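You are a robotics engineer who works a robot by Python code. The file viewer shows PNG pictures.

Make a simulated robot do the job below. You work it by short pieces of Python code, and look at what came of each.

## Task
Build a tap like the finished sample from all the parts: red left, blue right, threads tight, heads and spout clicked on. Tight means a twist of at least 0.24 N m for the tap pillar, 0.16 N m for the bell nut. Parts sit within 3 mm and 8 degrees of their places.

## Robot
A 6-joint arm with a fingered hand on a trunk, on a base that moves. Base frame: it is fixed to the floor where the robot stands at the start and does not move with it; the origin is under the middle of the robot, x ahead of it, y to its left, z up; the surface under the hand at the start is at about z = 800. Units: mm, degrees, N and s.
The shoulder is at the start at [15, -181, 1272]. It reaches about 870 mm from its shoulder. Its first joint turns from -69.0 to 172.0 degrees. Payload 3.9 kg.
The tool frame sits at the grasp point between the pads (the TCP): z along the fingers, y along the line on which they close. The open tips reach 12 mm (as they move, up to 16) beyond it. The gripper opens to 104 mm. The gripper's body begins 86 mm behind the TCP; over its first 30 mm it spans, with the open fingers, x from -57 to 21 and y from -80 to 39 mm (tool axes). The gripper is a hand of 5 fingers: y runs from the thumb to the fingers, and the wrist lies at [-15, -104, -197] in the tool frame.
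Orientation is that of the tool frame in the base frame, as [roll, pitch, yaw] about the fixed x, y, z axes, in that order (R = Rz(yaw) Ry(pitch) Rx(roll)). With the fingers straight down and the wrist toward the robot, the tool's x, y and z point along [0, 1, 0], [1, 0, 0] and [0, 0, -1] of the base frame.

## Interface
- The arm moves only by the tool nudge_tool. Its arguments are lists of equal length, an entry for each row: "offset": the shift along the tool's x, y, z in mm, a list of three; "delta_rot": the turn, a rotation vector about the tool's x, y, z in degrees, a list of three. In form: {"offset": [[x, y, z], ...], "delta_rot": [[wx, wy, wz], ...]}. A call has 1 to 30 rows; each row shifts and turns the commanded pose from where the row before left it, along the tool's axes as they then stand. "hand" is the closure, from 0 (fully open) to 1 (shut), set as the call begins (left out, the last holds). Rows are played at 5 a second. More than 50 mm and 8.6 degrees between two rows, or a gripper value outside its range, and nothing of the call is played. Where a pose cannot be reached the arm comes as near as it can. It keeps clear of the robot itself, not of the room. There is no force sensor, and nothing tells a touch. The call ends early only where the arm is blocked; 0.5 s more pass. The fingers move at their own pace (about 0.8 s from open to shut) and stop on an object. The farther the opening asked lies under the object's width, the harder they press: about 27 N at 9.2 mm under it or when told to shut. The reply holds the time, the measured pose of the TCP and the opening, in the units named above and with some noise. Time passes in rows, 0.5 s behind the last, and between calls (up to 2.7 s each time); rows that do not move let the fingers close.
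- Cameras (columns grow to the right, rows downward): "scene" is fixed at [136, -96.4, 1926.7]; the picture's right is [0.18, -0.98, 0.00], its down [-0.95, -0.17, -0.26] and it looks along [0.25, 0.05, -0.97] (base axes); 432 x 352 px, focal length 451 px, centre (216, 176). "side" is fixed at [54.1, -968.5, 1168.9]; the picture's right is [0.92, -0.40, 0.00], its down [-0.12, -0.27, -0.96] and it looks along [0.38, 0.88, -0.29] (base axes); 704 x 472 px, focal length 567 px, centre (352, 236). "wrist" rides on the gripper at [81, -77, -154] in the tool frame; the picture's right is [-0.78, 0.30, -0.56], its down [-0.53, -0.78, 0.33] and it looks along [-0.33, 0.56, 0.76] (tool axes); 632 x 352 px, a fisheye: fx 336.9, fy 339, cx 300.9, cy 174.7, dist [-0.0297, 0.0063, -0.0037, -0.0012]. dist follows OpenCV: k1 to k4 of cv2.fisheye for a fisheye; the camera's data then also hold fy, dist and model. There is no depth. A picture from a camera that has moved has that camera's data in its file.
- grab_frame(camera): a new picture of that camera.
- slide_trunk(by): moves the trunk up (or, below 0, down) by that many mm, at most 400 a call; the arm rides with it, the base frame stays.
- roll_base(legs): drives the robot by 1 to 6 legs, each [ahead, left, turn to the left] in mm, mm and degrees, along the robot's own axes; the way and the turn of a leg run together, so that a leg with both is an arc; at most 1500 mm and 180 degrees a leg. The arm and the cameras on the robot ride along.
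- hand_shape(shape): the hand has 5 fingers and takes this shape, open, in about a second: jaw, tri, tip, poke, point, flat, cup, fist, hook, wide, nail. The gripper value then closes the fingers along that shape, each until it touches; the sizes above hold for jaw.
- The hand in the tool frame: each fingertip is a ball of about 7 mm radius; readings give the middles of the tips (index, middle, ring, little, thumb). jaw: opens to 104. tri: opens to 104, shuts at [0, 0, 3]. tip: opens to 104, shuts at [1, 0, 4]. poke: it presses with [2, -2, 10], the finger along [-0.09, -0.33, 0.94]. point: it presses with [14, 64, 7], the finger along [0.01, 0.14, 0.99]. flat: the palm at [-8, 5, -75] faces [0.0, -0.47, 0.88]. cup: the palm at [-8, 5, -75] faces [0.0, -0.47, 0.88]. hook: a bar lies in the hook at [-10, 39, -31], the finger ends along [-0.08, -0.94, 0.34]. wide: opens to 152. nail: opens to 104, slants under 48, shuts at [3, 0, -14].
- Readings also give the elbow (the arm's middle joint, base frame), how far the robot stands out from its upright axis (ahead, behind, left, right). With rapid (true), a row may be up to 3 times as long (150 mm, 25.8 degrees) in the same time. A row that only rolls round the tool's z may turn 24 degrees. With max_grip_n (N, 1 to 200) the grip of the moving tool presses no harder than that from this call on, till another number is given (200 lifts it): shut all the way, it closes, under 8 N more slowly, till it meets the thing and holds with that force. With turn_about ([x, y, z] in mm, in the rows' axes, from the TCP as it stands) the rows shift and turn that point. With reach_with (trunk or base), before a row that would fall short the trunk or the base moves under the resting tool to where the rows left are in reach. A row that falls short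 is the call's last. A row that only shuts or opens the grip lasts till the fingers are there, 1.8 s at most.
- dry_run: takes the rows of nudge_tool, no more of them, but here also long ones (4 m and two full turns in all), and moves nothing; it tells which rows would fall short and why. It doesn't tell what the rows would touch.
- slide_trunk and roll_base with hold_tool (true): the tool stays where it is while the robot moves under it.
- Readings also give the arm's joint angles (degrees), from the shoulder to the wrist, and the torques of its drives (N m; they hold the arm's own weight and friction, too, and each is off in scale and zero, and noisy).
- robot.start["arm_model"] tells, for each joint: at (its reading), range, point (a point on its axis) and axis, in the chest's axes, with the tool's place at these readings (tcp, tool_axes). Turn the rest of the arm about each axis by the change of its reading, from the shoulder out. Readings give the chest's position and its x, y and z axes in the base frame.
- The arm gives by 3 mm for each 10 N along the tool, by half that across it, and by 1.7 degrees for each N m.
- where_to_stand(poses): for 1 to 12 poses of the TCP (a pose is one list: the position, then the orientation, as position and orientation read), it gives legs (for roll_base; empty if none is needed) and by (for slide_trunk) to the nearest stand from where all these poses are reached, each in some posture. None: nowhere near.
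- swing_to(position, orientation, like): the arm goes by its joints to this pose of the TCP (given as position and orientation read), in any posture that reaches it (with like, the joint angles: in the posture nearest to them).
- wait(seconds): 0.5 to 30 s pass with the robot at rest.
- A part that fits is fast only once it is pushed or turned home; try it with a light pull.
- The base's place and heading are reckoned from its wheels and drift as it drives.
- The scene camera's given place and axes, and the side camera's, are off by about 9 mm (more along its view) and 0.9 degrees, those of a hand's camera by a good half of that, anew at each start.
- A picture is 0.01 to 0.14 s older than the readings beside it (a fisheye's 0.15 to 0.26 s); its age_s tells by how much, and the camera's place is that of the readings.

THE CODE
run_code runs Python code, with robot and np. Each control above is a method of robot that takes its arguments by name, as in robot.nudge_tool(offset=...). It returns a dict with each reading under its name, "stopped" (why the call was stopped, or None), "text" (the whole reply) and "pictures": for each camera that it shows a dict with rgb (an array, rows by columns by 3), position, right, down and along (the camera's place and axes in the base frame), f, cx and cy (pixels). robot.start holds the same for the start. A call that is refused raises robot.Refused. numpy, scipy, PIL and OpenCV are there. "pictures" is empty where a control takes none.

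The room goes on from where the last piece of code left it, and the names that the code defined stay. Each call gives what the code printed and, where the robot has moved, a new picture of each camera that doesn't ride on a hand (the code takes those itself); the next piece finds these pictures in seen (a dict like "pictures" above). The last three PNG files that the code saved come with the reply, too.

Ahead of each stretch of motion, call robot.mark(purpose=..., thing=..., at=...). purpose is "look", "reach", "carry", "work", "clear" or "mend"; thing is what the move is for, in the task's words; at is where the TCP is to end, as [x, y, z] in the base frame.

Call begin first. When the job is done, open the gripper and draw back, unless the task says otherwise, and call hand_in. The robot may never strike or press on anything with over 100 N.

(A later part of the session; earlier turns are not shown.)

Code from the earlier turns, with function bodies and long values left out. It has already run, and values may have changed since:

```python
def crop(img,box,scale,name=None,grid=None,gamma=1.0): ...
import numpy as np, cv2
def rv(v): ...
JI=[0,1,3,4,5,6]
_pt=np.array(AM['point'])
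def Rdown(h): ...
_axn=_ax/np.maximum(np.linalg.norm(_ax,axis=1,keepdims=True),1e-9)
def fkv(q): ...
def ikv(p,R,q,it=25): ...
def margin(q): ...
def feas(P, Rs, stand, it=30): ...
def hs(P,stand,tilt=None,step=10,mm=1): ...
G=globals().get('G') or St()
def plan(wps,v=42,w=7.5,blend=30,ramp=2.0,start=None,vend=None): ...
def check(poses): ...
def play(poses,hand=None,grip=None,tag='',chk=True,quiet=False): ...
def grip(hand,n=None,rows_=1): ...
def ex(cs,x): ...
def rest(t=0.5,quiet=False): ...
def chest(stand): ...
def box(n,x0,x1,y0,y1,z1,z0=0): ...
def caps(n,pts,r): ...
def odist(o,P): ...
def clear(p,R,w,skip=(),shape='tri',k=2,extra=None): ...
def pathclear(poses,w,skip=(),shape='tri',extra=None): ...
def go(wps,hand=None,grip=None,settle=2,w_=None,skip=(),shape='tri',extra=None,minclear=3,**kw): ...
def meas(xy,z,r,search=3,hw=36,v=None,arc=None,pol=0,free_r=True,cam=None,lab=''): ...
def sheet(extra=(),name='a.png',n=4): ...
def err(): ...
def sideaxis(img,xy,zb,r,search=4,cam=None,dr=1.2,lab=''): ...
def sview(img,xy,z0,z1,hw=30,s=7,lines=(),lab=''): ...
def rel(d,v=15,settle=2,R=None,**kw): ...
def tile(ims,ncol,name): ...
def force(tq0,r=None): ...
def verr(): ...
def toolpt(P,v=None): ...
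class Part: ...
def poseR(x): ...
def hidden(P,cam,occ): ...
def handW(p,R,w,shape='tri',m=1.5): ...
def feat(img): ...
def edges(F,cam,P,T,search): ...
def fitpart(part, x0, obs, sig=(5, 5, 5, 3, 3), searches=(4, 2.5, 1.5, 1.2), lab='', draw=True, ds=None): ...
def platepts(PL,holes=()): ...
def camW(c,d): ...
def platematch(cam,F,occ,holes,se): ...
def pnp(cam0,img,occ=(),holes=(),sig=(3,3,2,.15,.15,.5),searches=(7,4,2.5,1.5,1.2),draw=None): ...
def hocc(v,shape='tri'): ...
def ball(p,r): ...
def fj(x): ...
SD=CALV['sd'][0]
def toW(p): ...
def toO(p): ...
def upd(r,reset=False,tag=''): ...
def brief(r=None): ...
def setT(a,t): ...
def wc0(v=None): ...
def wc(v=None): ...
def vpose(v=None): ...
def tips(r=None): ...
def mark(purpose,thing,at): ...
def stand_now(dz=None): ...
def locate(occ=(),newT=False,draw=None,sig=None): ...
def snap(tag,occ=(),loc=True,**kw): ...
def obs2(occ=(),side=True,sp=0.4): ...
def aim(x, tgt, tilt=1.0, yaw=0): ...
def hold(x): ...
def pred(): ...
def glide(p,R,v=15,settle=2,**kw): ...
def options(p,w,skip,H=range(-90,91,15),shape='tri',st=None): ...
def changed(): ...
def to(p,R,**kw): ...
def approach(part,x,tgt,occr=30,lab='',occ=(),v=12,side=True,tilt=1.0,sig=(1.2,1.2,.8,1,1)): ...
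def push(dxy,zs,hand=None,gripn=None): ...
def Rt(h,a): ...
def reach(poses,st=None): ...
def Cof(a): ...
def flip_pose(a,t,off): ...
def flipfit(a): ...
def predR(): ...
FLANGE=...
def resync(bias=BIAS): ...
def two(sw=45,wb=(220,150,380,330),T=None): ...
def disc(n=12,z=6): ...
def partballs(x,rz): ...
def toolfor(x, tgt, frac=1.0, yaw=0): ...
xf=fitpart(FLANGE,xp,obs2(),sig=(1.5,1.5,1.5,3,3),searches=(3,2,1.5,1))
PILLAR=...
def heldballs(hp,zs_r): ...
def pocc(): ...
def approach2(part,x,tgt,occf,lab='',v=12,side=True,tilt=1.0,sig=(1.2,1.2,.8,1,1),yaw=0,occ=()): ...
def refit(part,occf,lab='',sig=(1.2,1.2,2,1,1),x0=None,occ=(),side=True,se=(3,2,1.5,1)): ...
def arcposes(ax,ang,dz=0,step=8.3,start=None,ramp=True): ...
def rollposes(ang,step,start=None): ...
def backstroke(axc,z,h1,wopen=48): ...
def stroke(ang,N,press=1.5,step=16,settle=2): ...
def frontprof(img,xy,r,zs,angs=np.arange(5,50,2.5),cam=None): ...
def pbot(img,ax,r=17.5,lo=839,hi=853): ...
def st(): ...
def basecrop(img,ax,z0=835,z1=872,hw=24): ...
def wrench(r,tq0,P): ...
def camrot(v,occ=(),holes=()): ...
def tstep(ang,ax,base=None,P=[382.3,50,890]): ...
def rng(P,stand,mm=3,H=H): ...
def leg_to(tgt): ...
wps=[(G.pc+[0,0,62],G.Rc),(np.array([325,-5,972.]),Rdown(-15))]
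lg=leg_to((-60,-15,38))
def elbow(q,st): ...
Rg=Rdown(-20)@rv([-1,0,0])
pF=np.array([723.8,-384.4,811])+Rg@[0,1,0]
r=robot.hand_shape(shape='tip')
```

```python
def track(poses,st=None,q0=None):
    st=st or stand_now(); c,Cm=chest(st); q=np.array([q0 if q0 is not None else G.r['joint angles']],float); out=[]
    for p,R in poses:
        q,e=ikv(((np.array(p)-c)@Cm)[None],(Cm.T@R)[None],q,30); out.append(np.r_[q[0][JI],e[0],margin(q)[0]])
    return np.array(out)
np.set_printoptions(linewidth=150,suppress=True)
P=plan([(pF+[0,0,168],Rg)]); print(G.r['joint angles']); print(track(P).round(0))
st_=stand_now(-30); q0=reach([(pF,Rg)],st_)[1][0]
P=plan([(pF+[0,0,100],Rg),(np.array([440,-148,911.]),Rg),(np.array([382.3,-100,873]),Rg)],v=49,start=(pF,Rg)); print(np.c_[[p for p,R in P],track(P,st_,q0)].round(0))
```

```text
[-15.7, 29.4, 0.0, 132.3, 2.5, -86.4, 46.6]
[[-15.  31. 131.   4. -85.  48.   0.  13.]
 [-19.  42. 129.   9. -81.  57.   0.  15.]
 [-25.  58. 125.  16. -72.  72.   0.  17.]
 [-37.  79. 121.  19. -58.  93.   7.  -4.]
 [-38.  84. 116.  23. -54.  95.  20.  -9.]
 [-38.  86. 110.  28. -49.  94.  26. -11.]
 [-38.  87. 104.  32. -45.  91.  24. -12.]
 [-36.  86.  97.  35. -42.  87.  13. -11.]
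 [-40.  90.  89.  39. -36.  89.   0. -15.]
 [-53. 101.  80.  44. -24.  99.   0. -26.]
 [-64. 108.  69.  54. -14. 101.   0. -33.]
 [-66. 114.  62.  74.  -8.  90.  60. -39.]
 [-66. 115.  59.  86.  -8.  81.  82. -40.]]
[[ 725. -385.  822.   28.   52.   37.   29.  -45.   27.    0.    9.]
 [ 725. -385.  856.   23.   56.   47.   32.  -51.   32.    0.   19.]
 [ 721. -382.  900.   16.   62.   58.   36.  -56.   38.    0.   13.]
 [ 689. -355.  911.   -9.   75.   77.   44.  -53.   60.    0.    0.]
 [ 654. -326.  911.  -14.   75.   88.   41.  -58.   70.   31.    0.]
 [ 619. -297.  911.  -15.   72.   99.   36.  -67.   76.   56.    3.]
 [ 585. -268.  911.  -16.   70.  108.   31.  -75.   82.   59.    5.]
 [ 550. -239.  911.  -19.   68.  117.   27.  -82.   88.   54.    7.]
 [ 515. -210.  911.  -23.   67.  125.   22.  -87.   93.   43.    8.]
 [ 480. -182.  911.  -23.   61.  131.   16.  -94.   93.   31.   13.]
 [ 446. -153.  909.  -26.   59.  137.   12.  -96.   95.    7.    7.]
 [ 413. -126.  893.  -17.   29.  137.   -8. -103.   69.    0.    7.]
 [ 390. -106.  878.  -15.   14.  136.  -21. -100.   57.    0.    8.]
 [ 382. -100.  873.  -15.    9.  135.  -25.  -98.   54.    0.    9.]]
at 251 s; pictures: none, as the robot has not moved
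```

```python
def fmap(z,h,st_,xs=np.arange(740,370,-30),ys=np.arange(0,-421,-30)):
    X,Y=np.meshgrid(xs,ys,indexing='ij'); P=np.c_[X.ravel(),Y.ravel(),np.full(X.size,z)].astype(float)
    m,q=feas(P,np.tile(Rdown(h),(len(P),1,1)),st_,40); m=m.reshape(X.shape); q2=q[:,1].reshape(X.shape)
    return [''.join('#' if mm>6 else '+' if mm>1 else 'o' if mm>-19.5 else '.' for mm in row) for row in m]
c,Cm=chest(stand_now()); print(c.round(0),(Cm@_axn[0]).round(2),(c+Cm@_pt[0]).round(0))
for dz,z in ((-30,905),(-30,880),(0,905),(75,975)):
    M=[fmap(z,h,stand_now(dz)) for h in (-45,-20,0,20)]; print(dz,z)
    for x,row in zip(np.arange(740,370,-30),zip(*M)): print(x,' | '.join(row))
```

```text
[ -79.  -37. 1345.] [ 0.62 -0.79  0.  ] [  18.  -97. 1346.]
-30 905
740 .o+##########+o | ##############+ | ##############. | ############...
710 ############### | ############### | #############+# | ##############.
680 ############### | ###########+o.. | #########+o.... | #########+ooooo
650 ############o.. | #########+..... | ########o...... | #######o.......
620 ##########o.... | ########....... | #######........ | ######.........
590 #########...... | #######........ | ######......... | #####..........
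560 ####+###....... | #######........ | #####.......... | ####...........
530 #+++++##....... | ######......... | #####.......... | ####...........
500 +++ooo+........ | ######......... | ####........... | ###............
470 ++o...+........ | #####.......... | ####........... | ###............
440 ++o...+........ | +####.......... | ####........... | ###............
410 oo+............ | o+##+.......... | +##+........... | #++............
380 ooo............ | oo+++.......... | o++............ | ++.............
-30 880
740 .oo+########+o. | ##############o | #############o. | ###########o...
710 +############## | ############### | ############### | #############+.
680 ############### | ############++o | ##########++ooo | ##########+ooo+
650 #############+o | ##########o.... | #########o..... | ########o.....o
620 ###########o... | #########...... | #######+....... | ######+........
590 ##########..... | ########....... | ######+........ | #####+.........
560 #########...... | #######........ | ######......... | #####..........
530 ########....... | #######........ | #####.......... | ####...........
500 ##++++##....... | ######......... | #####.......... | ####...........
470 ##+++++........ | ######......... | #####.......... | ####...........
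440 +++++++........ | +#####......... | #####.......... | ###............
410 oo++oo+........ | o+###+......... | +###+.......... | ###............
380 ooo++o+........ | ooo#++......... | oo#+o.......... | +++............
0 905
740 ..o+########+o. | ##############. | #############.. | ###########....
710 +############## | ############### | ############### | #############+.
680 ############### | #############++ | ###########+ooo | ##########+++++
650 #############+o | ##########+.... | #########o..... | ########+o....o
620 ###########+... | #########...... | ########....... | #######........
590 ##########..... | ########....... | #######........ | ######.........
560 #########...... | #######........ | ######......... | #####..........
530 ########....... | #######........ | #####+......... | ####+..........
500 ###+++##....... | ######......... | #####.......... | ####...........
470 ##++++##....... | ######......... | #####.......... | ####...........
440 +++++++........ | +#####......... | #####.......... | ####...........
410 oo+++o+........ | o+####......... | +###+.......... | ####...........
380 ooo++o+........ | ooo##+......... | oo#++.......... | +#++...........
75 975
740 ...oo+#####+o.. | +############o. | ############+.. | ##########+....
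710 o+############# | ############### | ############### | #############..
680 ############### | ##############+ | ############+++ | ###########+++#
650 ##############+ | ###########+... | #########+o.... | #########oo..oo
620 ############o.. | #########+..... | ########o...... | #######+.......
590 ##########+.... | ########+...... | #######........ | ######o........
560 #########+..... | ########....... | ######......... | #####o.........
530 #########...... | #######........ | ######......... | #####..........
500 ########....... | #######........ | #####.......... | ####...........
470 ###+++##....... | ######......... | #####.......... | ####...........
440 +++++++#....... | +#####......... | #####.......... | ####...........
410 oo+++++........ | o+####......... | +####.......... | ####...........
380 ooo++++........ | ooo##+......... | oo#++.......... | +#++...........
at 251 s; pictures: none, as the robot has not moved
```

```python
wps=[(np.array([560,-120,975.]),Rdown(-12)),(np.array([690,-240,977.]),Rg),(pF+[0,0,168]-[2,-1,0],Rg)]
print(track(plan(wps,blend=60)).round(0)[:,-2:].T)
go(wps,hand=0.39,shape='tip',settle=0,blend=60)
r=robot.slide_trunk(by=-105); upd(r,True); brief(); print(stand_now())
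snap('flF',loc=False); G.ims=[]
xf=fitpart(FLANGE,[723.8,-384.4,800,0,0],obs2([(PILLAR,np.array([653.1,-349.1,800,0,0]))]),sig=(5,5,1,.3,.3),lab='flF'); print(toolpt(xf[:3]).round(1))
xp2=fitpart(PILLAR,[653.1,-349.1,800,0,0],obs2(),sig=(5,5,1,.3,.3),lab='pil2')
sheet([crop(G.v['rgb'],(0,0,632,352),1)],n=3)
```

```text
[[ 0.  0.  0.  0.  0.  0.  0.  0.  0.  0.  0.  0.  0.]
 [14. 19. 25. 30. 32. 30. 28. 27. 25. 22. 19. 19. 19.]]
clear [(23.4, 'wall'), (68.0, 'sampletap'), (81.9, 'pil2')] 13
t 257.1 p [ 722.7 -381.9  979.8] h -20.0 z-ax [0.02, -0.007, -1.0] w 66.0 | p-cmd [-0.1  1.9  0.8] rot [-0.07 -0.19  0.02] | 
t 259.1 p [ 721.6 -381.9  878.4] h -20.0 z-ax [0.019, -0.009, -1.0] w 66.0 | p-cmd [0. 0. 0.] rot [0. 0. 0.] | 
(np.float64(-60.2278389725361), np.float64(-10.119891074326983), np.float64(38.22215060726791), -34.12371134020609)
tool W [ 723.37 -381.36  877.  ] -cmd [ 1.8  0.5 -1.4]
flF pose [ 724.21 -383.51  799.42    0.09    0.12] sd [0.13 0.14 0.2  0.27 0.27] n [215, 212]
[-1.7 -0.1 77.6]
pil2 pose [ 651.86 -350.63  800.24   -0.07    0.08] sd [0.17 0.28 0.23 0.25 0.2 ] n [82, 274]
at 259 s; pictures: scene, side, a.png
```

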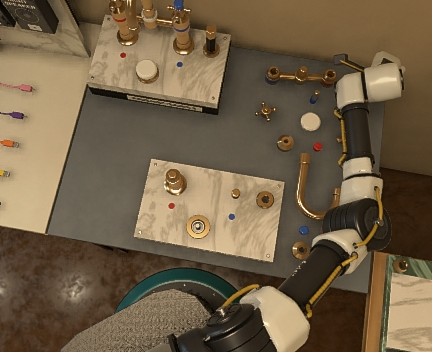

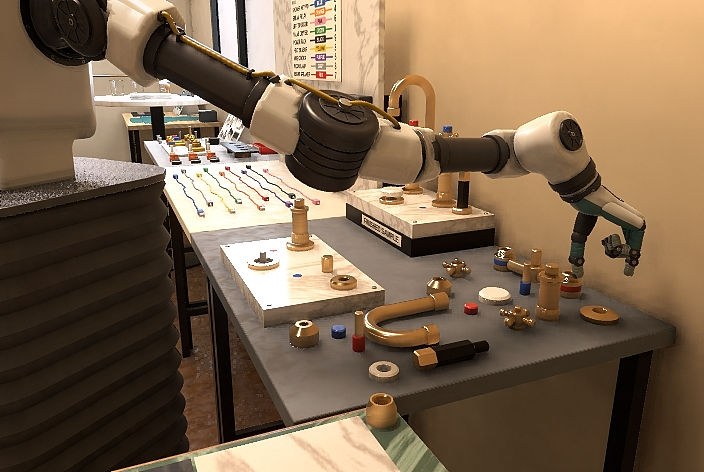

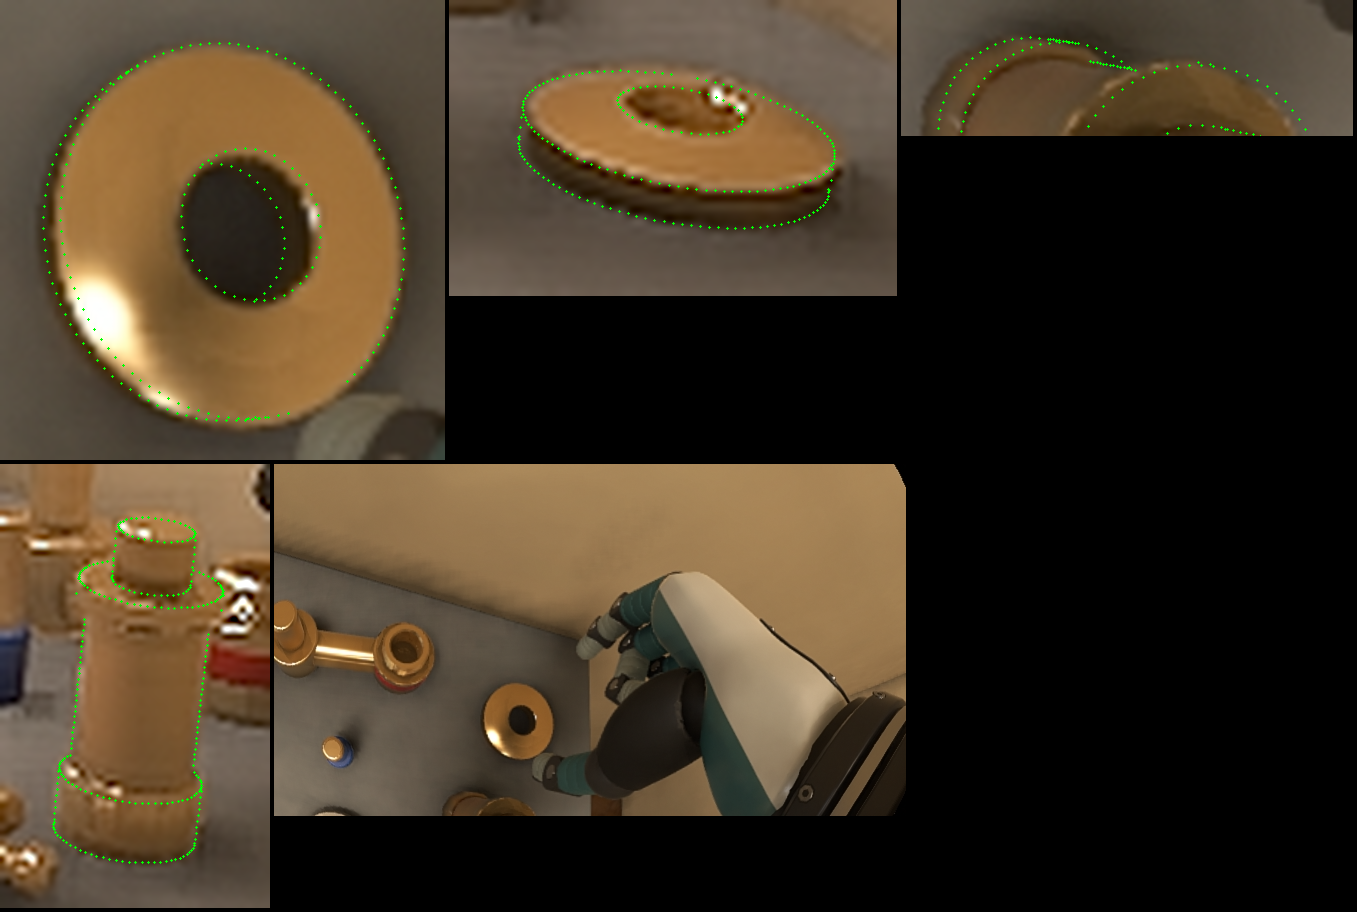

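```python
p,R=vpose(); tgt=np.r_[xf[:2],815]+Rg@[0,1,0]*[1,1,0]
go([(tgt-(p-G.pc),Rg)],shape='tip',skip=('flF','table'),v=25,w_=66)
snap('flF',loc=False); G.ims=[]
xf=fitpart(FLANGE,xf,obs2([(PILLAR,xp2)]),sig=(2,2,1,.3,.3),searches=(3,2,1.5,1),lab='flF'); print(toolpt(xf[:3]).round(1),tips()[[0,4]].round(1),stand_now()[3])
sheet([crop(G.v['rgb'],(200,130,400,340),2)],n=3)
```

```text
clear [(4.4, 'pil2'), (22.3, 'wall'), (60.4, 'head2')] 5
t 261.0 p [ 725.1 -388.1  812.3] h -19.9 z-ax [0.014, -0.007, -1.0] w 66.0 | p-cmd [ 1.7 -3.8 -4.1] rot [-0.06  0.13  0.12] | 
tool W [ 725.66 -386.23  811.86] -cmd [ 2.3 -1.9 -4.5]
flF pose [ 723.56 -383.31  799.87   -0.03   -0.02] sd [0.12 0.14 0.2  0.25 0.26] n [216, 167]
[ 2.  -3.1 12. ] [[ 761.1 -398.9  807.6]
 [ 689.4 -372.7  806.5]] -34.02061855670103
at 261 s; pictures: scene, side, a.png
```

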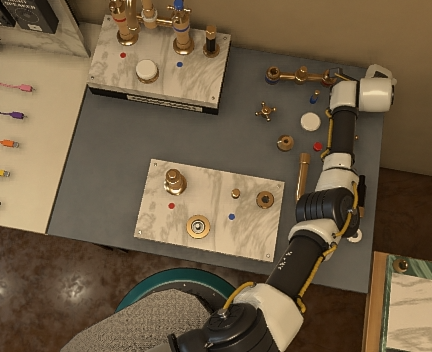

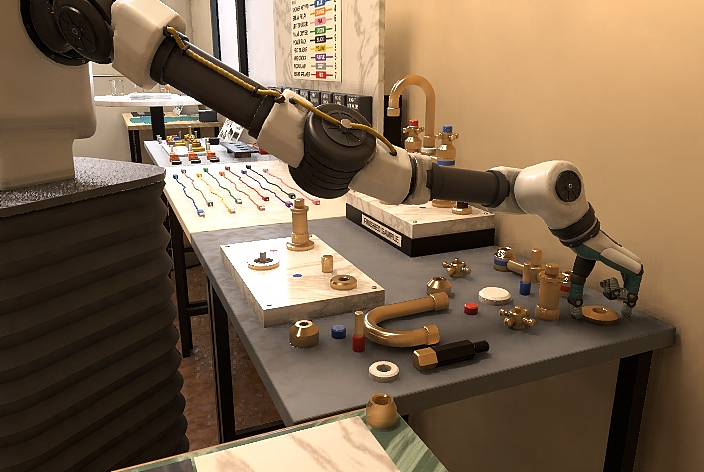

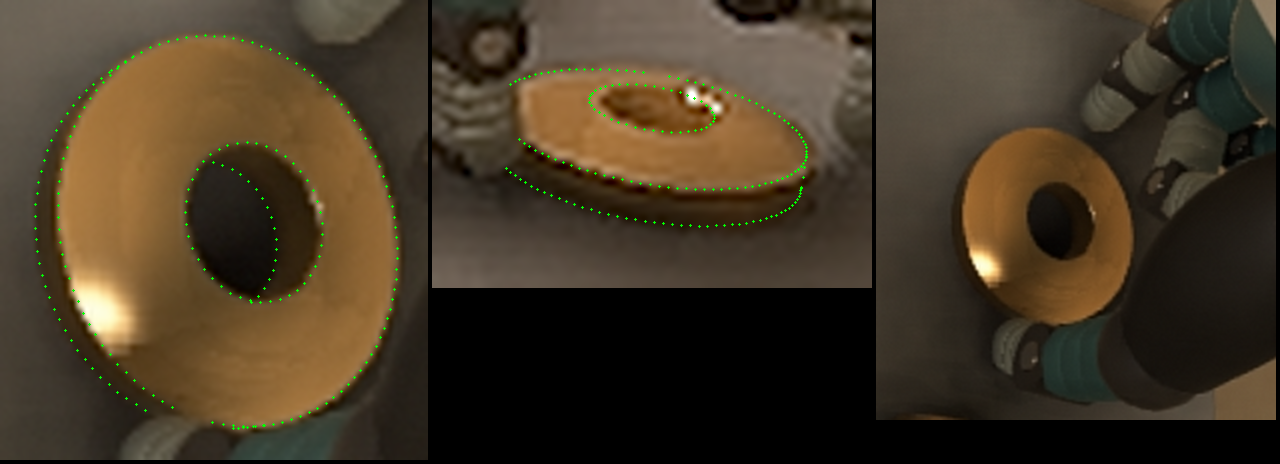

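```python
G.pc=G.pc+[1.2,-1.9,-4.4]
def carry_wps(p_end,R):
    return [(np.array([724,-380,881.]),R),(np.array([714,-290,884.]),R),(np.array([635,-185,884.]),R),(np.array([500,-103,886.]),R),(np.array([410,-99,884.]),R),(p_end,R)]
Pc=plan(carry_wps(np.array([383.5,-101,871.5]),G.Rc),v=48,blend=35); print(len(Pc),check(Pc),track(Pc)[:,-1].round(0),pathclear(Pc,47,('flF','table'),'tip',disc()))
mark('reach','second flange',[724,-384,811])
d=G.Rc@[1.7,-2.1,0]
push(d[:2],[0,2,3.8,3.8]); grip(0.7,9); rel([0,0,3.0],settle=3)
snap('flF',loc=False); G.ims=[]
xf=fitpart(FLANGE,xf,obs2([(PILLAR,xp2)]),sig=(2,2,1,.6,.6),searches=(3,2,1.5,1),lab='flF'); hold(xf); print(tips()[[0,4]].round(1),G.r['fingertips'])
sheet([crop(G.v['rgb'],(200,130,400,340),2)],n=3)
```

```text
14 None [12. 19. 17. 20. 22. 23. 26. 29. 23. 18. 14. 12.  9.  9.] [(6.2, 'pil2'), (8.9, 'studR'), (17.0, 'cartB')]
t 262.3 p [ 722.1 -384.6  811.5] h -19.9 z-ax [0.013, -0.006, -1.0] w 63.8 | p-cmd [-1.  -0.6  3.3] rot [-0.03  0.22  0.12] | 
force [-2.7  0.9  3.1] give [-1.6  1.2  3. ]
t 263.5 p [ 722.1 -384.2  811.7] h -20.0 z-ax [0.015, -0.005, -1.0] w 49.4 | p-cmd [-1.1 -0.2  3.5] rot [0.03 0.09 0.02] | 
t 264.6 p [ 722.2 -383.6  818.5] h -20.0 z-ax [0.016, -0.006, -1.0] w 38.6 | p-cmd [-1.   0.4  7.3] rot [0.   0.   0.02] | 
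tool W [ 722.81 -384.21  816.47] -cmd [-0.3 -0.2  5.3]
flF pose [ 721.12 -383.56  799.92   -0.21   -0.08] sd [0.15 0.16 0.22 0.4  0.42] n [171, 170]
in hand [ 0.01 -2.09 16.51] [ 0.    0.01 -1.  ]
[[ 745.4 -391.9  813.1]
 [ 696.7 -375.   813.7]] [[0.5, 23.8, 3.8], [-8.6, -1.7, -56.7], [-25.5, -4.3, -65.0], [-35.9, -6.1, -69.0], [-0.3, -27.7, 2.3]]
at 265 s; pictures: scene, side, a.png
```

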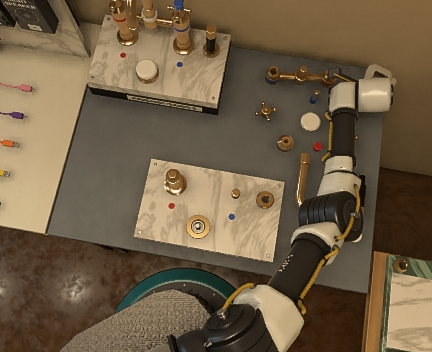

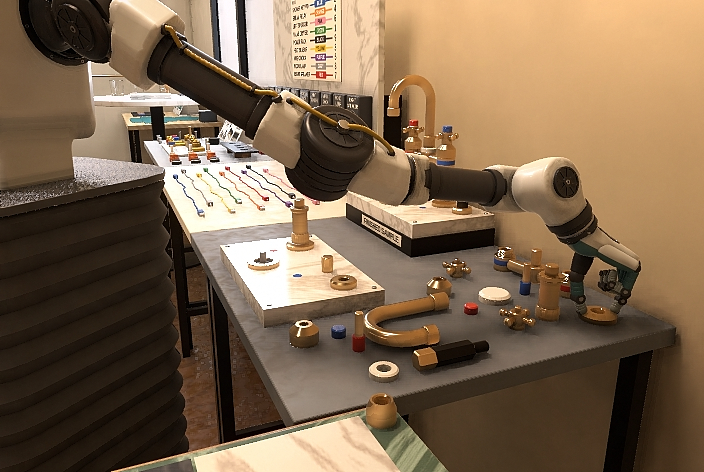

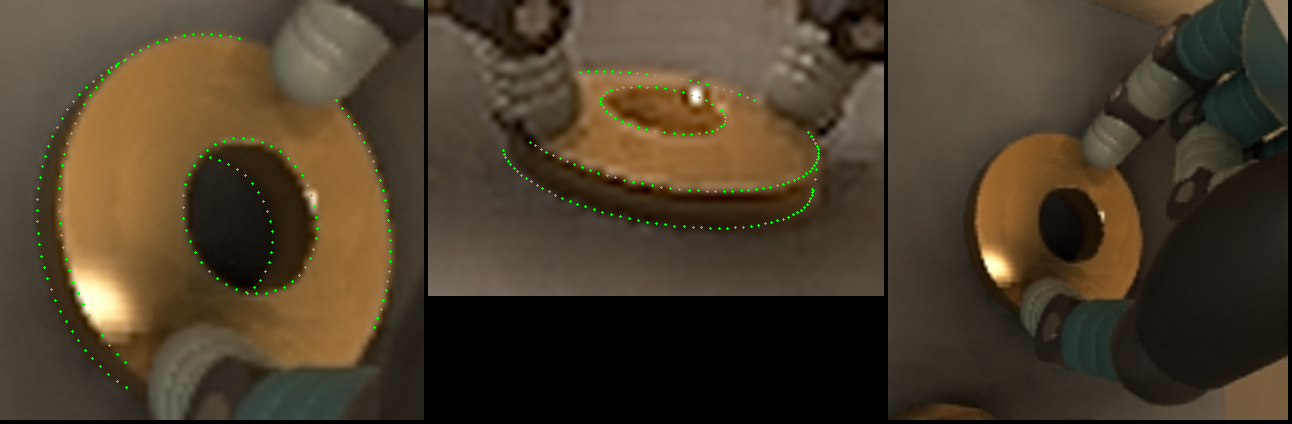

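```python
mark('mend','second flange',[722,-384,811])
play([(G.pc+[0,0,0.5],G.Rc),(G.pc+[0,0,-1.5],G.Rc),(G.pc+[0,0,-4],G.Rc),(G.pc+[0,0,-4],G.Rc)],hand=0.41,chk=False)
tqF=np.array(G.r['joint torques'])
grip(0.7,11); print(G.r['fingertips'][::4])
def flfit(lab=''):
    global xf
    snap('flF',loc=False)
    xf=fitpart(FLANGE,xf,obs2([(PILLAR,xp2)]),sig=(2,2,1.5,1,1),searches=(3,2,1.5,1),lab=lab); hold(xf); print('tips in flange',((tips()[[0,4]]-xf[:3])@poseR(xf)).round(1).tolist(),G.r['fingertips'][::4])
G.ims=[]; flfit('pinched')
push([0,0],[3,6,8,8,8]); print(force(tqF).round(1)); flfit('pressed')
sheet([crop(G.v['rgb'],(200,130,400,340),2)],n=3)
```

```text
t 266.2 p [ 722.7 -383.4  810.2] h -19.9 z-ax [0.014, -0.007, -1.0] w 61.8 | p-cmd [-0.5  0.6  3. ] rot [-0.06  0.13  0.12] | 
t 267.6 p [ 722.7 -383.2  810.6] h -19.9 z-ax [0.013, -0.005, -1.0] w 47.4 | p-cmd [-0.5  0.8  3.4] rot [0.07 0.19 0.12] | 
[[0.3, 27.6, 3.5], [-0.6, -35.1, 3.0]]
tool W [ 723.02 -384.08  811.03] -cmd [-0.1 -0.1  3.9]
pinched pose [ 720.63 -382.77  799.49   -0.66   -0.21] sd [0.16 0.18 0.23 0.45 0.48] n [181, 165]
in hand [ 0.41 -2.84 11.5 ] [ 0.01  0.01 -1.  ]
tips in flange [[28.5, -10.5, 8.2], [-30.8, 9.9, 8.3]] [[0.3, 27.6, 3.5], [-0.6, -35.1, 3.0]]
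t 268.7 p [ 722.8 -383.1  810.3] h -19.9 z-ax [0.012, 0.001, -1.0] w 46.8 | p-cmd [-0.4  0.9 11.1] rot [0.42 0.27 0.12] | 
force [-2.5  1.  11.1] give [0.1 0.1 7.7]
[-1.2  0.8 10.3]
tool W [ 722.07 -383.63  811.29] -cmd [-1.1  0.3 12.1]
pressed pose [ 719.54 -382.58  799.88   -0.95   -0.56] sd [0.15 0.17 0.24 0.43 0.48] n [180, 167]
in hand [ 0.11 -2.85 11.38] [ 0.01 -0.01 -1.  ]
tips in flange [[28.7, -10.3, 7.7], [-30.6, 10.1, 8.5]] [[0.3, 27.6, 3.5], [-0.6, -35.1, 3.0]]
at 269 s; pictures: scene, side, a.png
```

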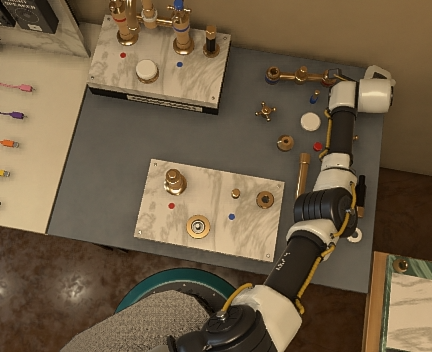

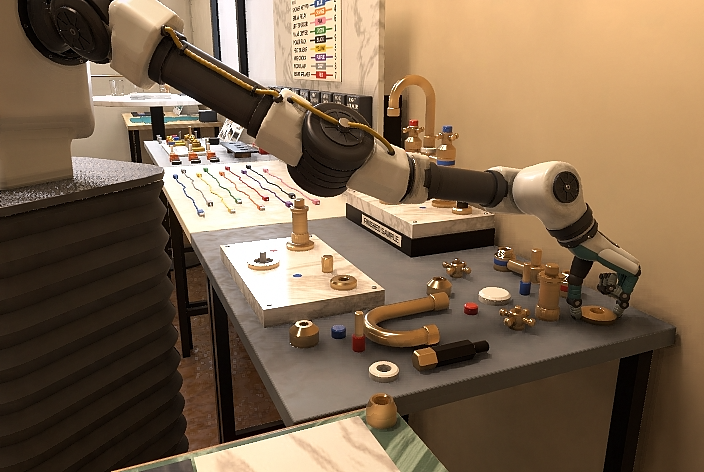

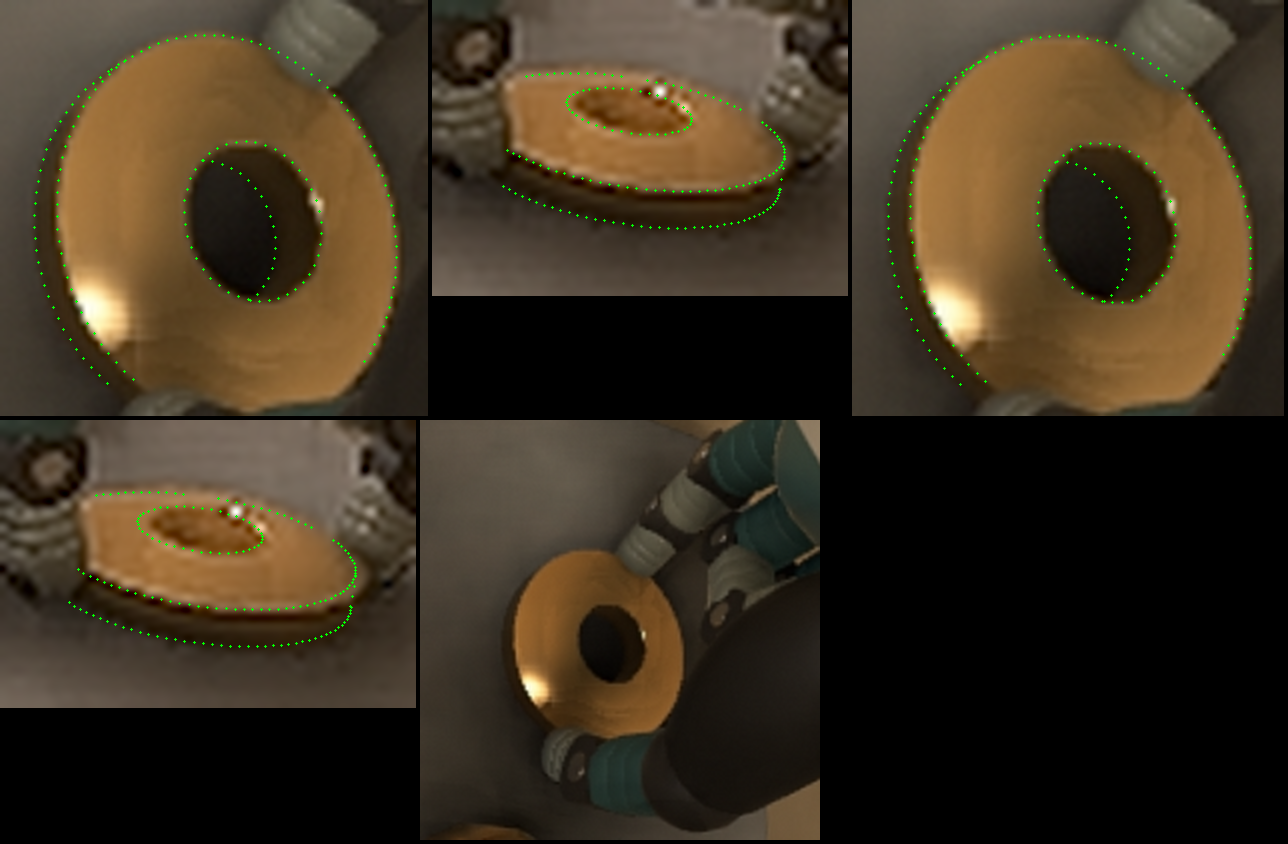

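```python
print([(i,v['tag'],v['r']['time_s'],v['r']['width']) for i,v in enumerate(G.views) if 100<v['r']['time_s']<137])
def inhand(v,hp0=(0,-2.8,10.8)):
    c=wc0(v); v2=dict(v); v2.pop('cam',None); p,R=vpose(v2); a=-R[:,2]
    x0=np.r_[p+R@hp0,np.degrees(-np.arcsin(a[1])),np.degrees(np.arcsin(a[0]))]
    x=fitpart(FLANGE,x0,[(c,v['rgb'],[handW(p,R,v['r']['width'],'tip',1.5)],0.4)],sig=(3,3,3,3,3),searches=(3,2,1.5,1),draw=False,lab=str(v['r']['time_s']))
    print('    ',(R.T@(x[:3]-p)).round(2),(R.T@poseR(x)[:,2]).round(3),v['r']['fingertips'][::4])
vs=[v for v in G.views if 115<v['r']['time_s']<123]+G.views[-2:]
for v in vs: inhand(v)
G.ims=[]; sheet([crop(v['rgb'],(230,170,360,320),4,grid=10) for v in vs],n=3)
```

```text
[(39, 'nail above', 101.6, 64.7), (40, 'nail low', 103.1, 59.5), (41, 'nail touch', 105.4, 57.1), (42, 'nail shut', 106.8, 54.9), (43, 'nail lift', 108.7, 40.1), (44, 'tip low', 113.6, 63.8), (45, 'tip touch', 114.5, 64.0), (46, 'tip shut', 116.0, 50.3), (47, 'tip lift', 118.6, 47.5), (48, 'carry flange', 122.3, 47.5), (49, 'fl', 124.0, 28.4), (50, 'lean', 124.0, 28.4), (51, 'pre', 128.6, 71.9), (52, 'g', 131.2, 48.9), (53, 'fl', 134.8, 48.5), (54, 'fl', 136.1, 48.5)]
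116.0 pose [ 305.25 -167.14  830.94   -0.47   -0.38] sd [0.13 0.63 0.86 0.69 0.81] n [179]
     [-1.36 -1.84 10.62] [ 0. -0. -1.] [[-0.5, 30.8, 3.5], [0.2, -34.6, 3.3]]
118.6 pose [ 304.72 -165.43  840.28   -0.29   -0.7 ] sd [0.15 0.67 0.91 0.67 0.82] n [176]
     [-0.18 -3.27  9.27] [-0.01  0.01 -1.  ] [[0.0, 28.9, 4.9], [0.6, -35.5, 3.6]]
122.3 pose [383.59  59.45 879.87   0.37  -0.4 ] sd [0.37 0.51 0.82 0.64 0.74] n [170]
     [-0.66 -2.96 10.59] [-0.01  0.   -1.  ] [[0.0, 28.9, 4.9], [0.6, -35.5, 3.6]]
267.6 pose [ 720.05 -381.94  801.09   -0.52    0.1 ] sd [0.32 0.49 0.8  0.65 0.76] n [179]
     [ 1.   -3.65  9.9 ] [ 0.01  0.01 -1.  ] [[0.3, 27.6, 3.5], [-0.6, -35.1, 3.0]]
268.7 pose [ 719.04 -381.74  801.36   -0.38   -0.27] sd [0.33 0.52 0.85 0.69 0.75] n [178]
     [ 0.73 -3.59  9.9 ] [ 0.01  0.   -1.  ] [[0.3, 27.6, 3.5], [-0.6, -35.1, 3.0]]
at 269 s; pictures: a.png
```

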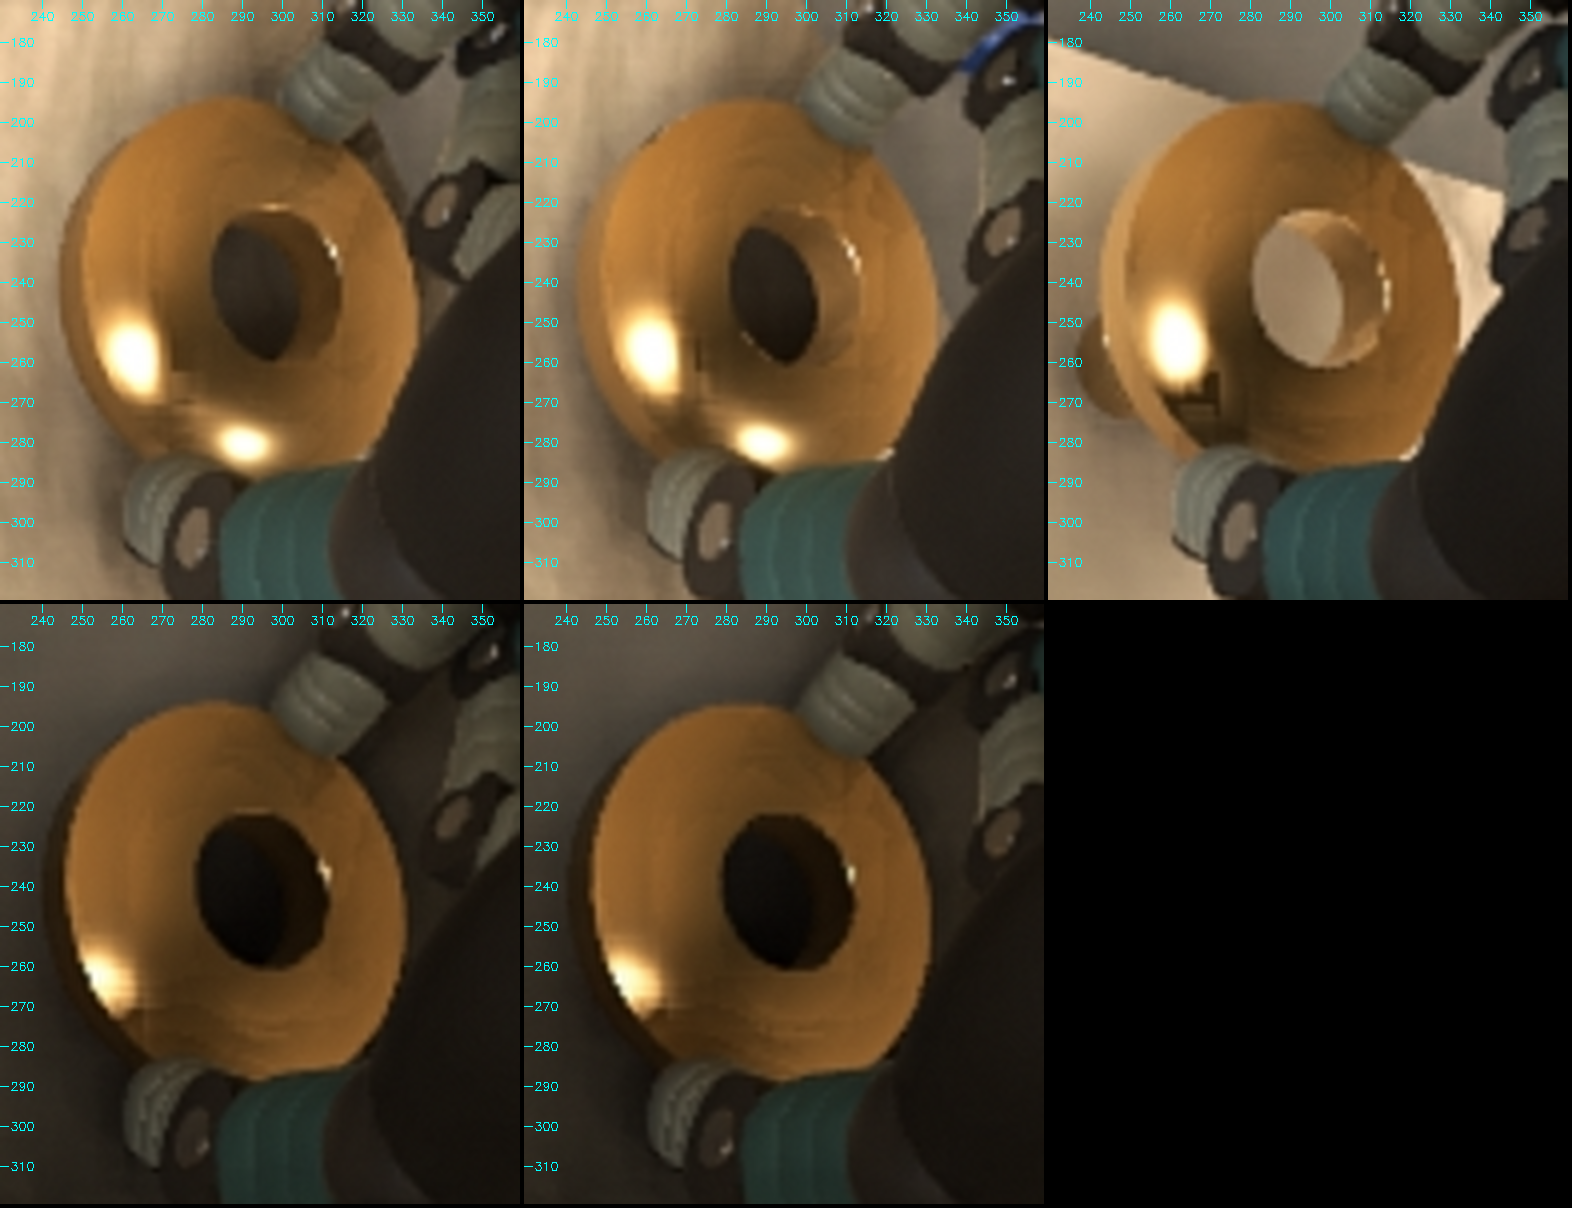

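```python
BREND=Part([(9.7,0),(18.5,0),(19,.5),(19,25.5),(18.5,26),(14,26),(14,39.2),(13.2,40),(9,40),(9,18),(0,18),(0,15),(9.7,15)],circ=[(18.9,.2),(18.8,25.8),(13.7,39.7),(9,40)],sil=[((19,1),(19,25)),((14,27),(14,39))])
v=[v for v in G.views if v['r']['time_s']==259.1][-1]; c=wc(v); p,R=vpose(v); G.ims=[]
xb=fitpart(BREND,[747.8,-292.7,800,0,0],[(c,v['rgb'],[handW(p,R,66,'tip')],0.4),(SD,G.sd['rgb'],G.occ+[(PILLAR,xp2)],0.45)],sig=(4,4,.7,.2,.2),lab='brR')
print(fitpart(FLANGE,[724,-384,800,0,0],[(c,v['rgb'],[handW(p,R,66,'tip')],0.4)],sig=(4,4,.3,.2,.2),draw=False))
sheet([crop(v['rgb'],(0,100,200,260),5)],n=3)
```

```text
brR pose [ 747.17 -292.73  799.81   -0.02   -0.03] sd [0.22 0.15 0.41 0.19 0.19] n [209, 55]
 pose [ 723.24 -382.67  800.16   -0.05   -0.02] sd [0.15 0.18 0.28 0.19 0.2 ] n [221]
[ 723.24 -382.67  800.16   -0.05   -0.02]
at 269 s; pictures: a.png
```

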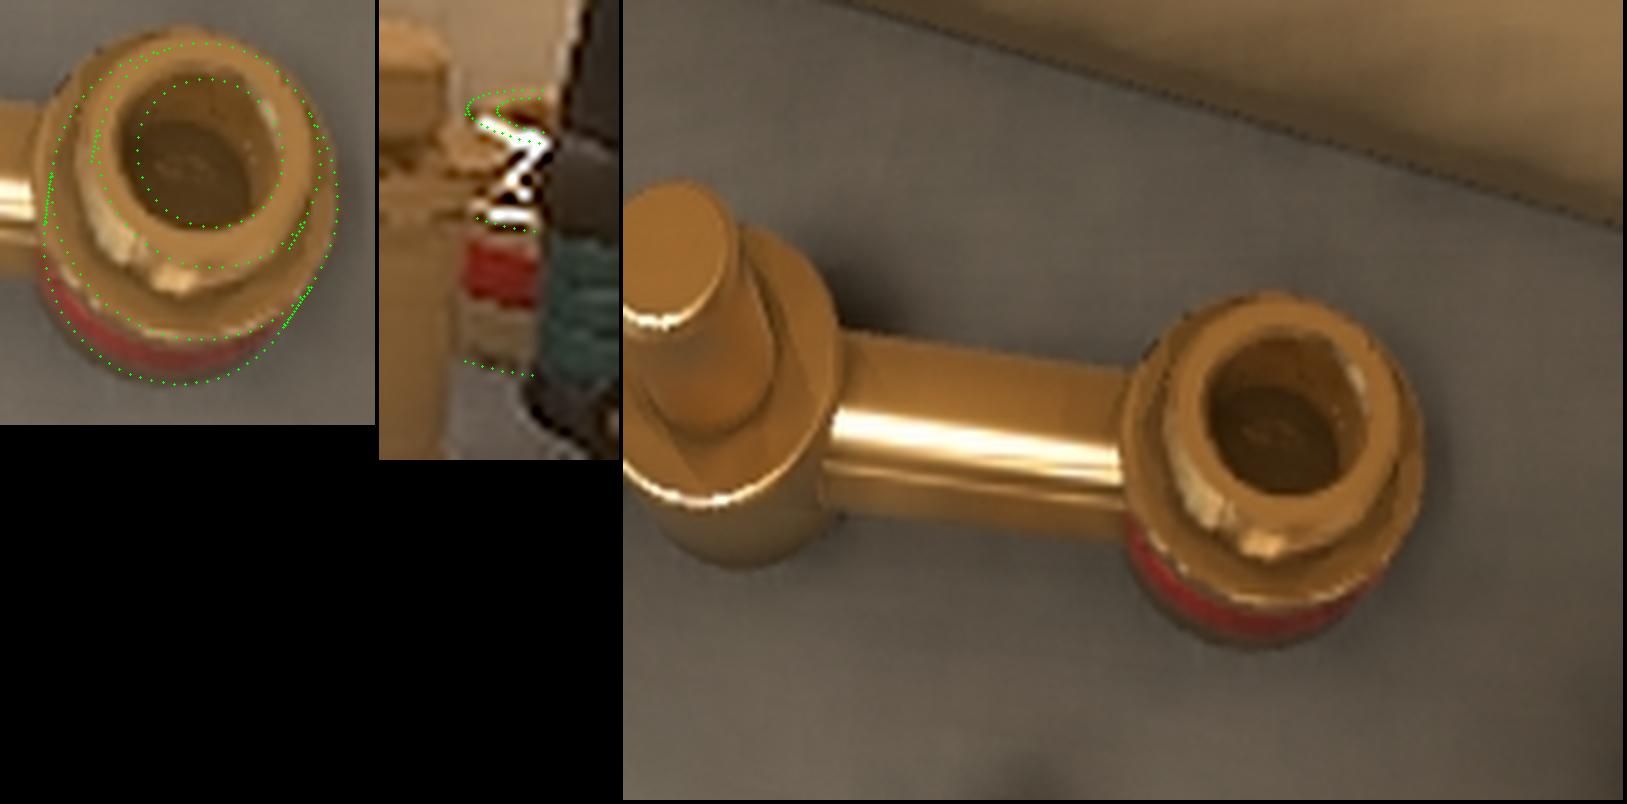

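```python
hp=np.array([0.4,-3.1,10.6])
def Rfl(h): return Rdown(h)@rv([-1,0,0])
for h in (-20,-30,-40,-45,-50):
    R=Rfl(h); p=np.array([747.1,-292.4,840])-R@hp; print(h,p.round(1),clear(p-[0,0,4],R,54,('flF',),'tip',3),reach([(p,R)])[0])
Rn=Rfl(-42); pn=np.array([747.1,-292.4,840])-Rn@hp-[0.7,0,0]
P=[(G.pc+[0,0,9],G.Rc)]+plan([(np.array([727,-372,852.]),Rfl(-24)),(pn+[0,-6,8],Rn),(pn+[0,0,-1.5],Rn)],v=34,w=8,blend=25,ramp=1.5,start=(G.pc+[0,0,9],G.Rc))
print(len(P),np.array([p for p,R in P]).round(0).tolist(),check(P),pathclear(P,47,('flF','table'),'tip',disc(z=7)))
```

```text
-20 [ 749.7 -293.8  850.7] [(-1.4, 'wall'), (5.7, 'brR'), (17.4, 'cartB')] [16.]
-30 [ 749.4 -294.2  850.7] [(2.7, 'wall'), (5.7, 'brR'), (17.1, 'cartB')] [13.]
-40 [ 749.1 -294.6  850.7] [(5.6, 'brR'), (8.3, 'wall'), (19.3, 'cartB')] [6.]
-45 [ 748.9 -294.7  850.7] [(5.6, 'brR'), (11.6, 'wall'), (18.5, 'bridge.bar')] [1.]
-50 [ 748.7 -294.9  850.7] [(5.6, 'brR'), (15.3, 'wall'), (17.1, 'bridge.bar')] [-7.]
7 [[723.0, -384.0, 808.0], [724.0, -382.0, 817.0], [727.0, -373.0, 842.0], [733.0, -350.0, 854.0], [741.0, -325.0, 856.0], [748.0, -300.0, 856.0], [748.0, -295.0, 849.0]] None [(1.9, 'brR'), (3.1, 'pil2'), (11.5, 'wall')]
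at 269 s; pictures: scene, side
```

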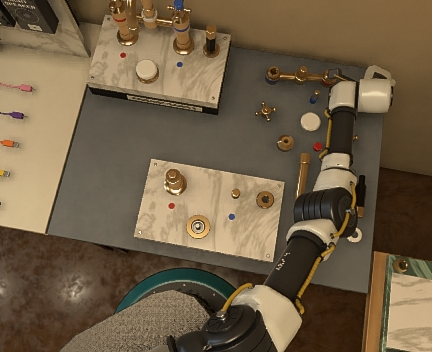

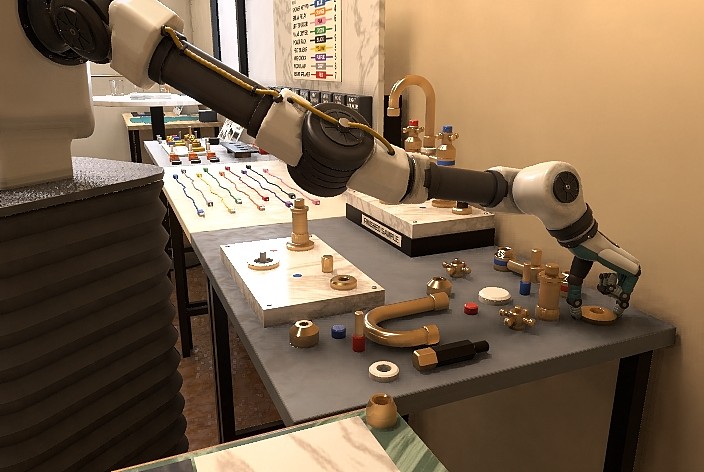

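```python
Rn=Rfl(-38); pn=np.array([747.1,-292.4,840])-Rn@hp-[0.7,0,0]
s0=(G.pc+[0,0,9],G.Rc)
P=[s0]+plan([(np.array([731,-378,856.]),Rfl(-26)),(pn+[0,-5,11],Rn),(pn+[0,0,-1.5],Rn)],v=34,w=8,blend=25,ramp=1.5,start=s0)
pc=pathclear(P,47,('flF','table'),'tip',disc(z=7)); t=check(P); print(len(P),t,pc)
assert t is None and pc[0][0]>2.5
mark('mend','second flange onto the bridge neck for a deeper grip',pn)
play(P+[P[-1]]*2,chk=False)
xf=np.r_[747.1,-292.4,840,0,0]; G.ims=[]; flfit('neck')
sheet([crop(G.v['rgb'],(200,130,400,340),2),sview(G.sd['rgb'],(747,-292),795,885,50,5)],n=4)
```

```text
7 None [(2.0, 'brR'), (3.1, 'pil2'), (9.1, 'wall')]
Traceback (most recent call last):
  File "code131", line 5, in <module>
    assert t is None and pc[0][0]>2.5
           ^^^^^^^^^^^^^^^^^^^^^^^^^^
AssertionError
at 269 s; pictures: scene, side
```

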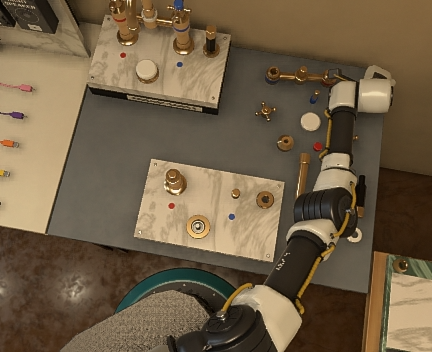

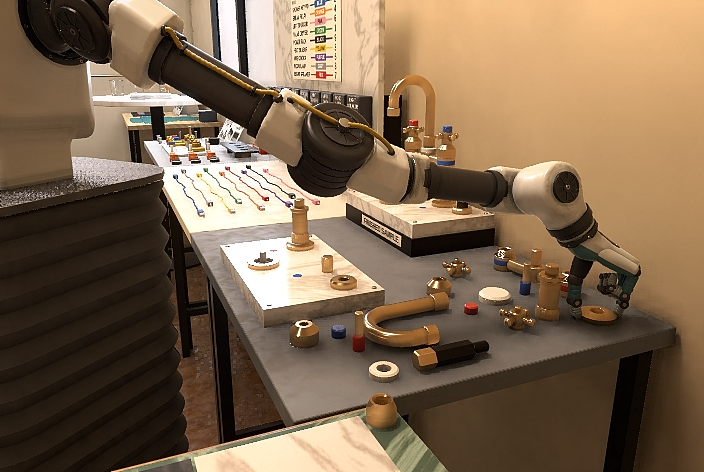

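```python
cl=[clear(p,R,47,('flF','table'),'tip',2,disc(z=7)) for p,R in P]
for (p,R),c_ in zip(P,cl): print(p.round(0),c_)
assert min(c_[0][0] for c_ in cl[1:-1])>5
mark('mend','second flange onto the bridge neck for a deeper grip',pn)
play(P+[P[-1]]*2,chk=False)
xf=np.r_[747.1,-292.4,840,0,0]; G.ims=[]; flfit('neck')
sheet([crop(G.v['rgb'],(200,130,400,340),2),sview(G.sd['rgb'],(747,-292),795,885,50,5)],n=4)
```

```text
[ 723. -384.  808.] [(6.2, 'pil2'), (26.7, 'wall')]
[ 725. -383.  818.] [(10.2, 'pil2'), (25.5, 'wall')]
[ 730. -377.  845.] [(14.9, 'pil2'), (21.8, 'wall')]
[ 736. -353.  858.] [(15.9, 'brR'), (17.0, 'wall')]
[ 743. -325.  860.] [(8.2, 'brR'), (12.7, 'wall')]
[ 748. -298.  858.] [(6.8, 'brR'), (9.1, 'wall')]
[ 748. -295.  849.] [(2.0, 'brR'), (9.1, 'wall')]
t 271.3 p [ 747.6 -293.2  851. ] h -38.0 z-ax [0.012, -0.01, -1.0] w 30.9 | p-cmd [-0.8  1.4  1.8] rot [0.06 0.08 0.02] | 
tool W [ 748.38 -292.4   850.37] -cmd [-0.1  2.1  1.2]
neck pose [ 746.68 -293.26  839.53   -0.2     0.08] sd [0.25 0.35 0.43 0.64 0.77] n [125, 89]
in hand [-1.72 -0.97 10.82] [ 0.    0.01 -1.  ]
tips in flange [[18.8, -12.0, 7.7], [-17.0, 14.5, 7.7]] [[0.4, 21.3, 3.4], [-0.7, -23.2, 2.8]]
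at 271 s; pictures: scene, side, a.png
```

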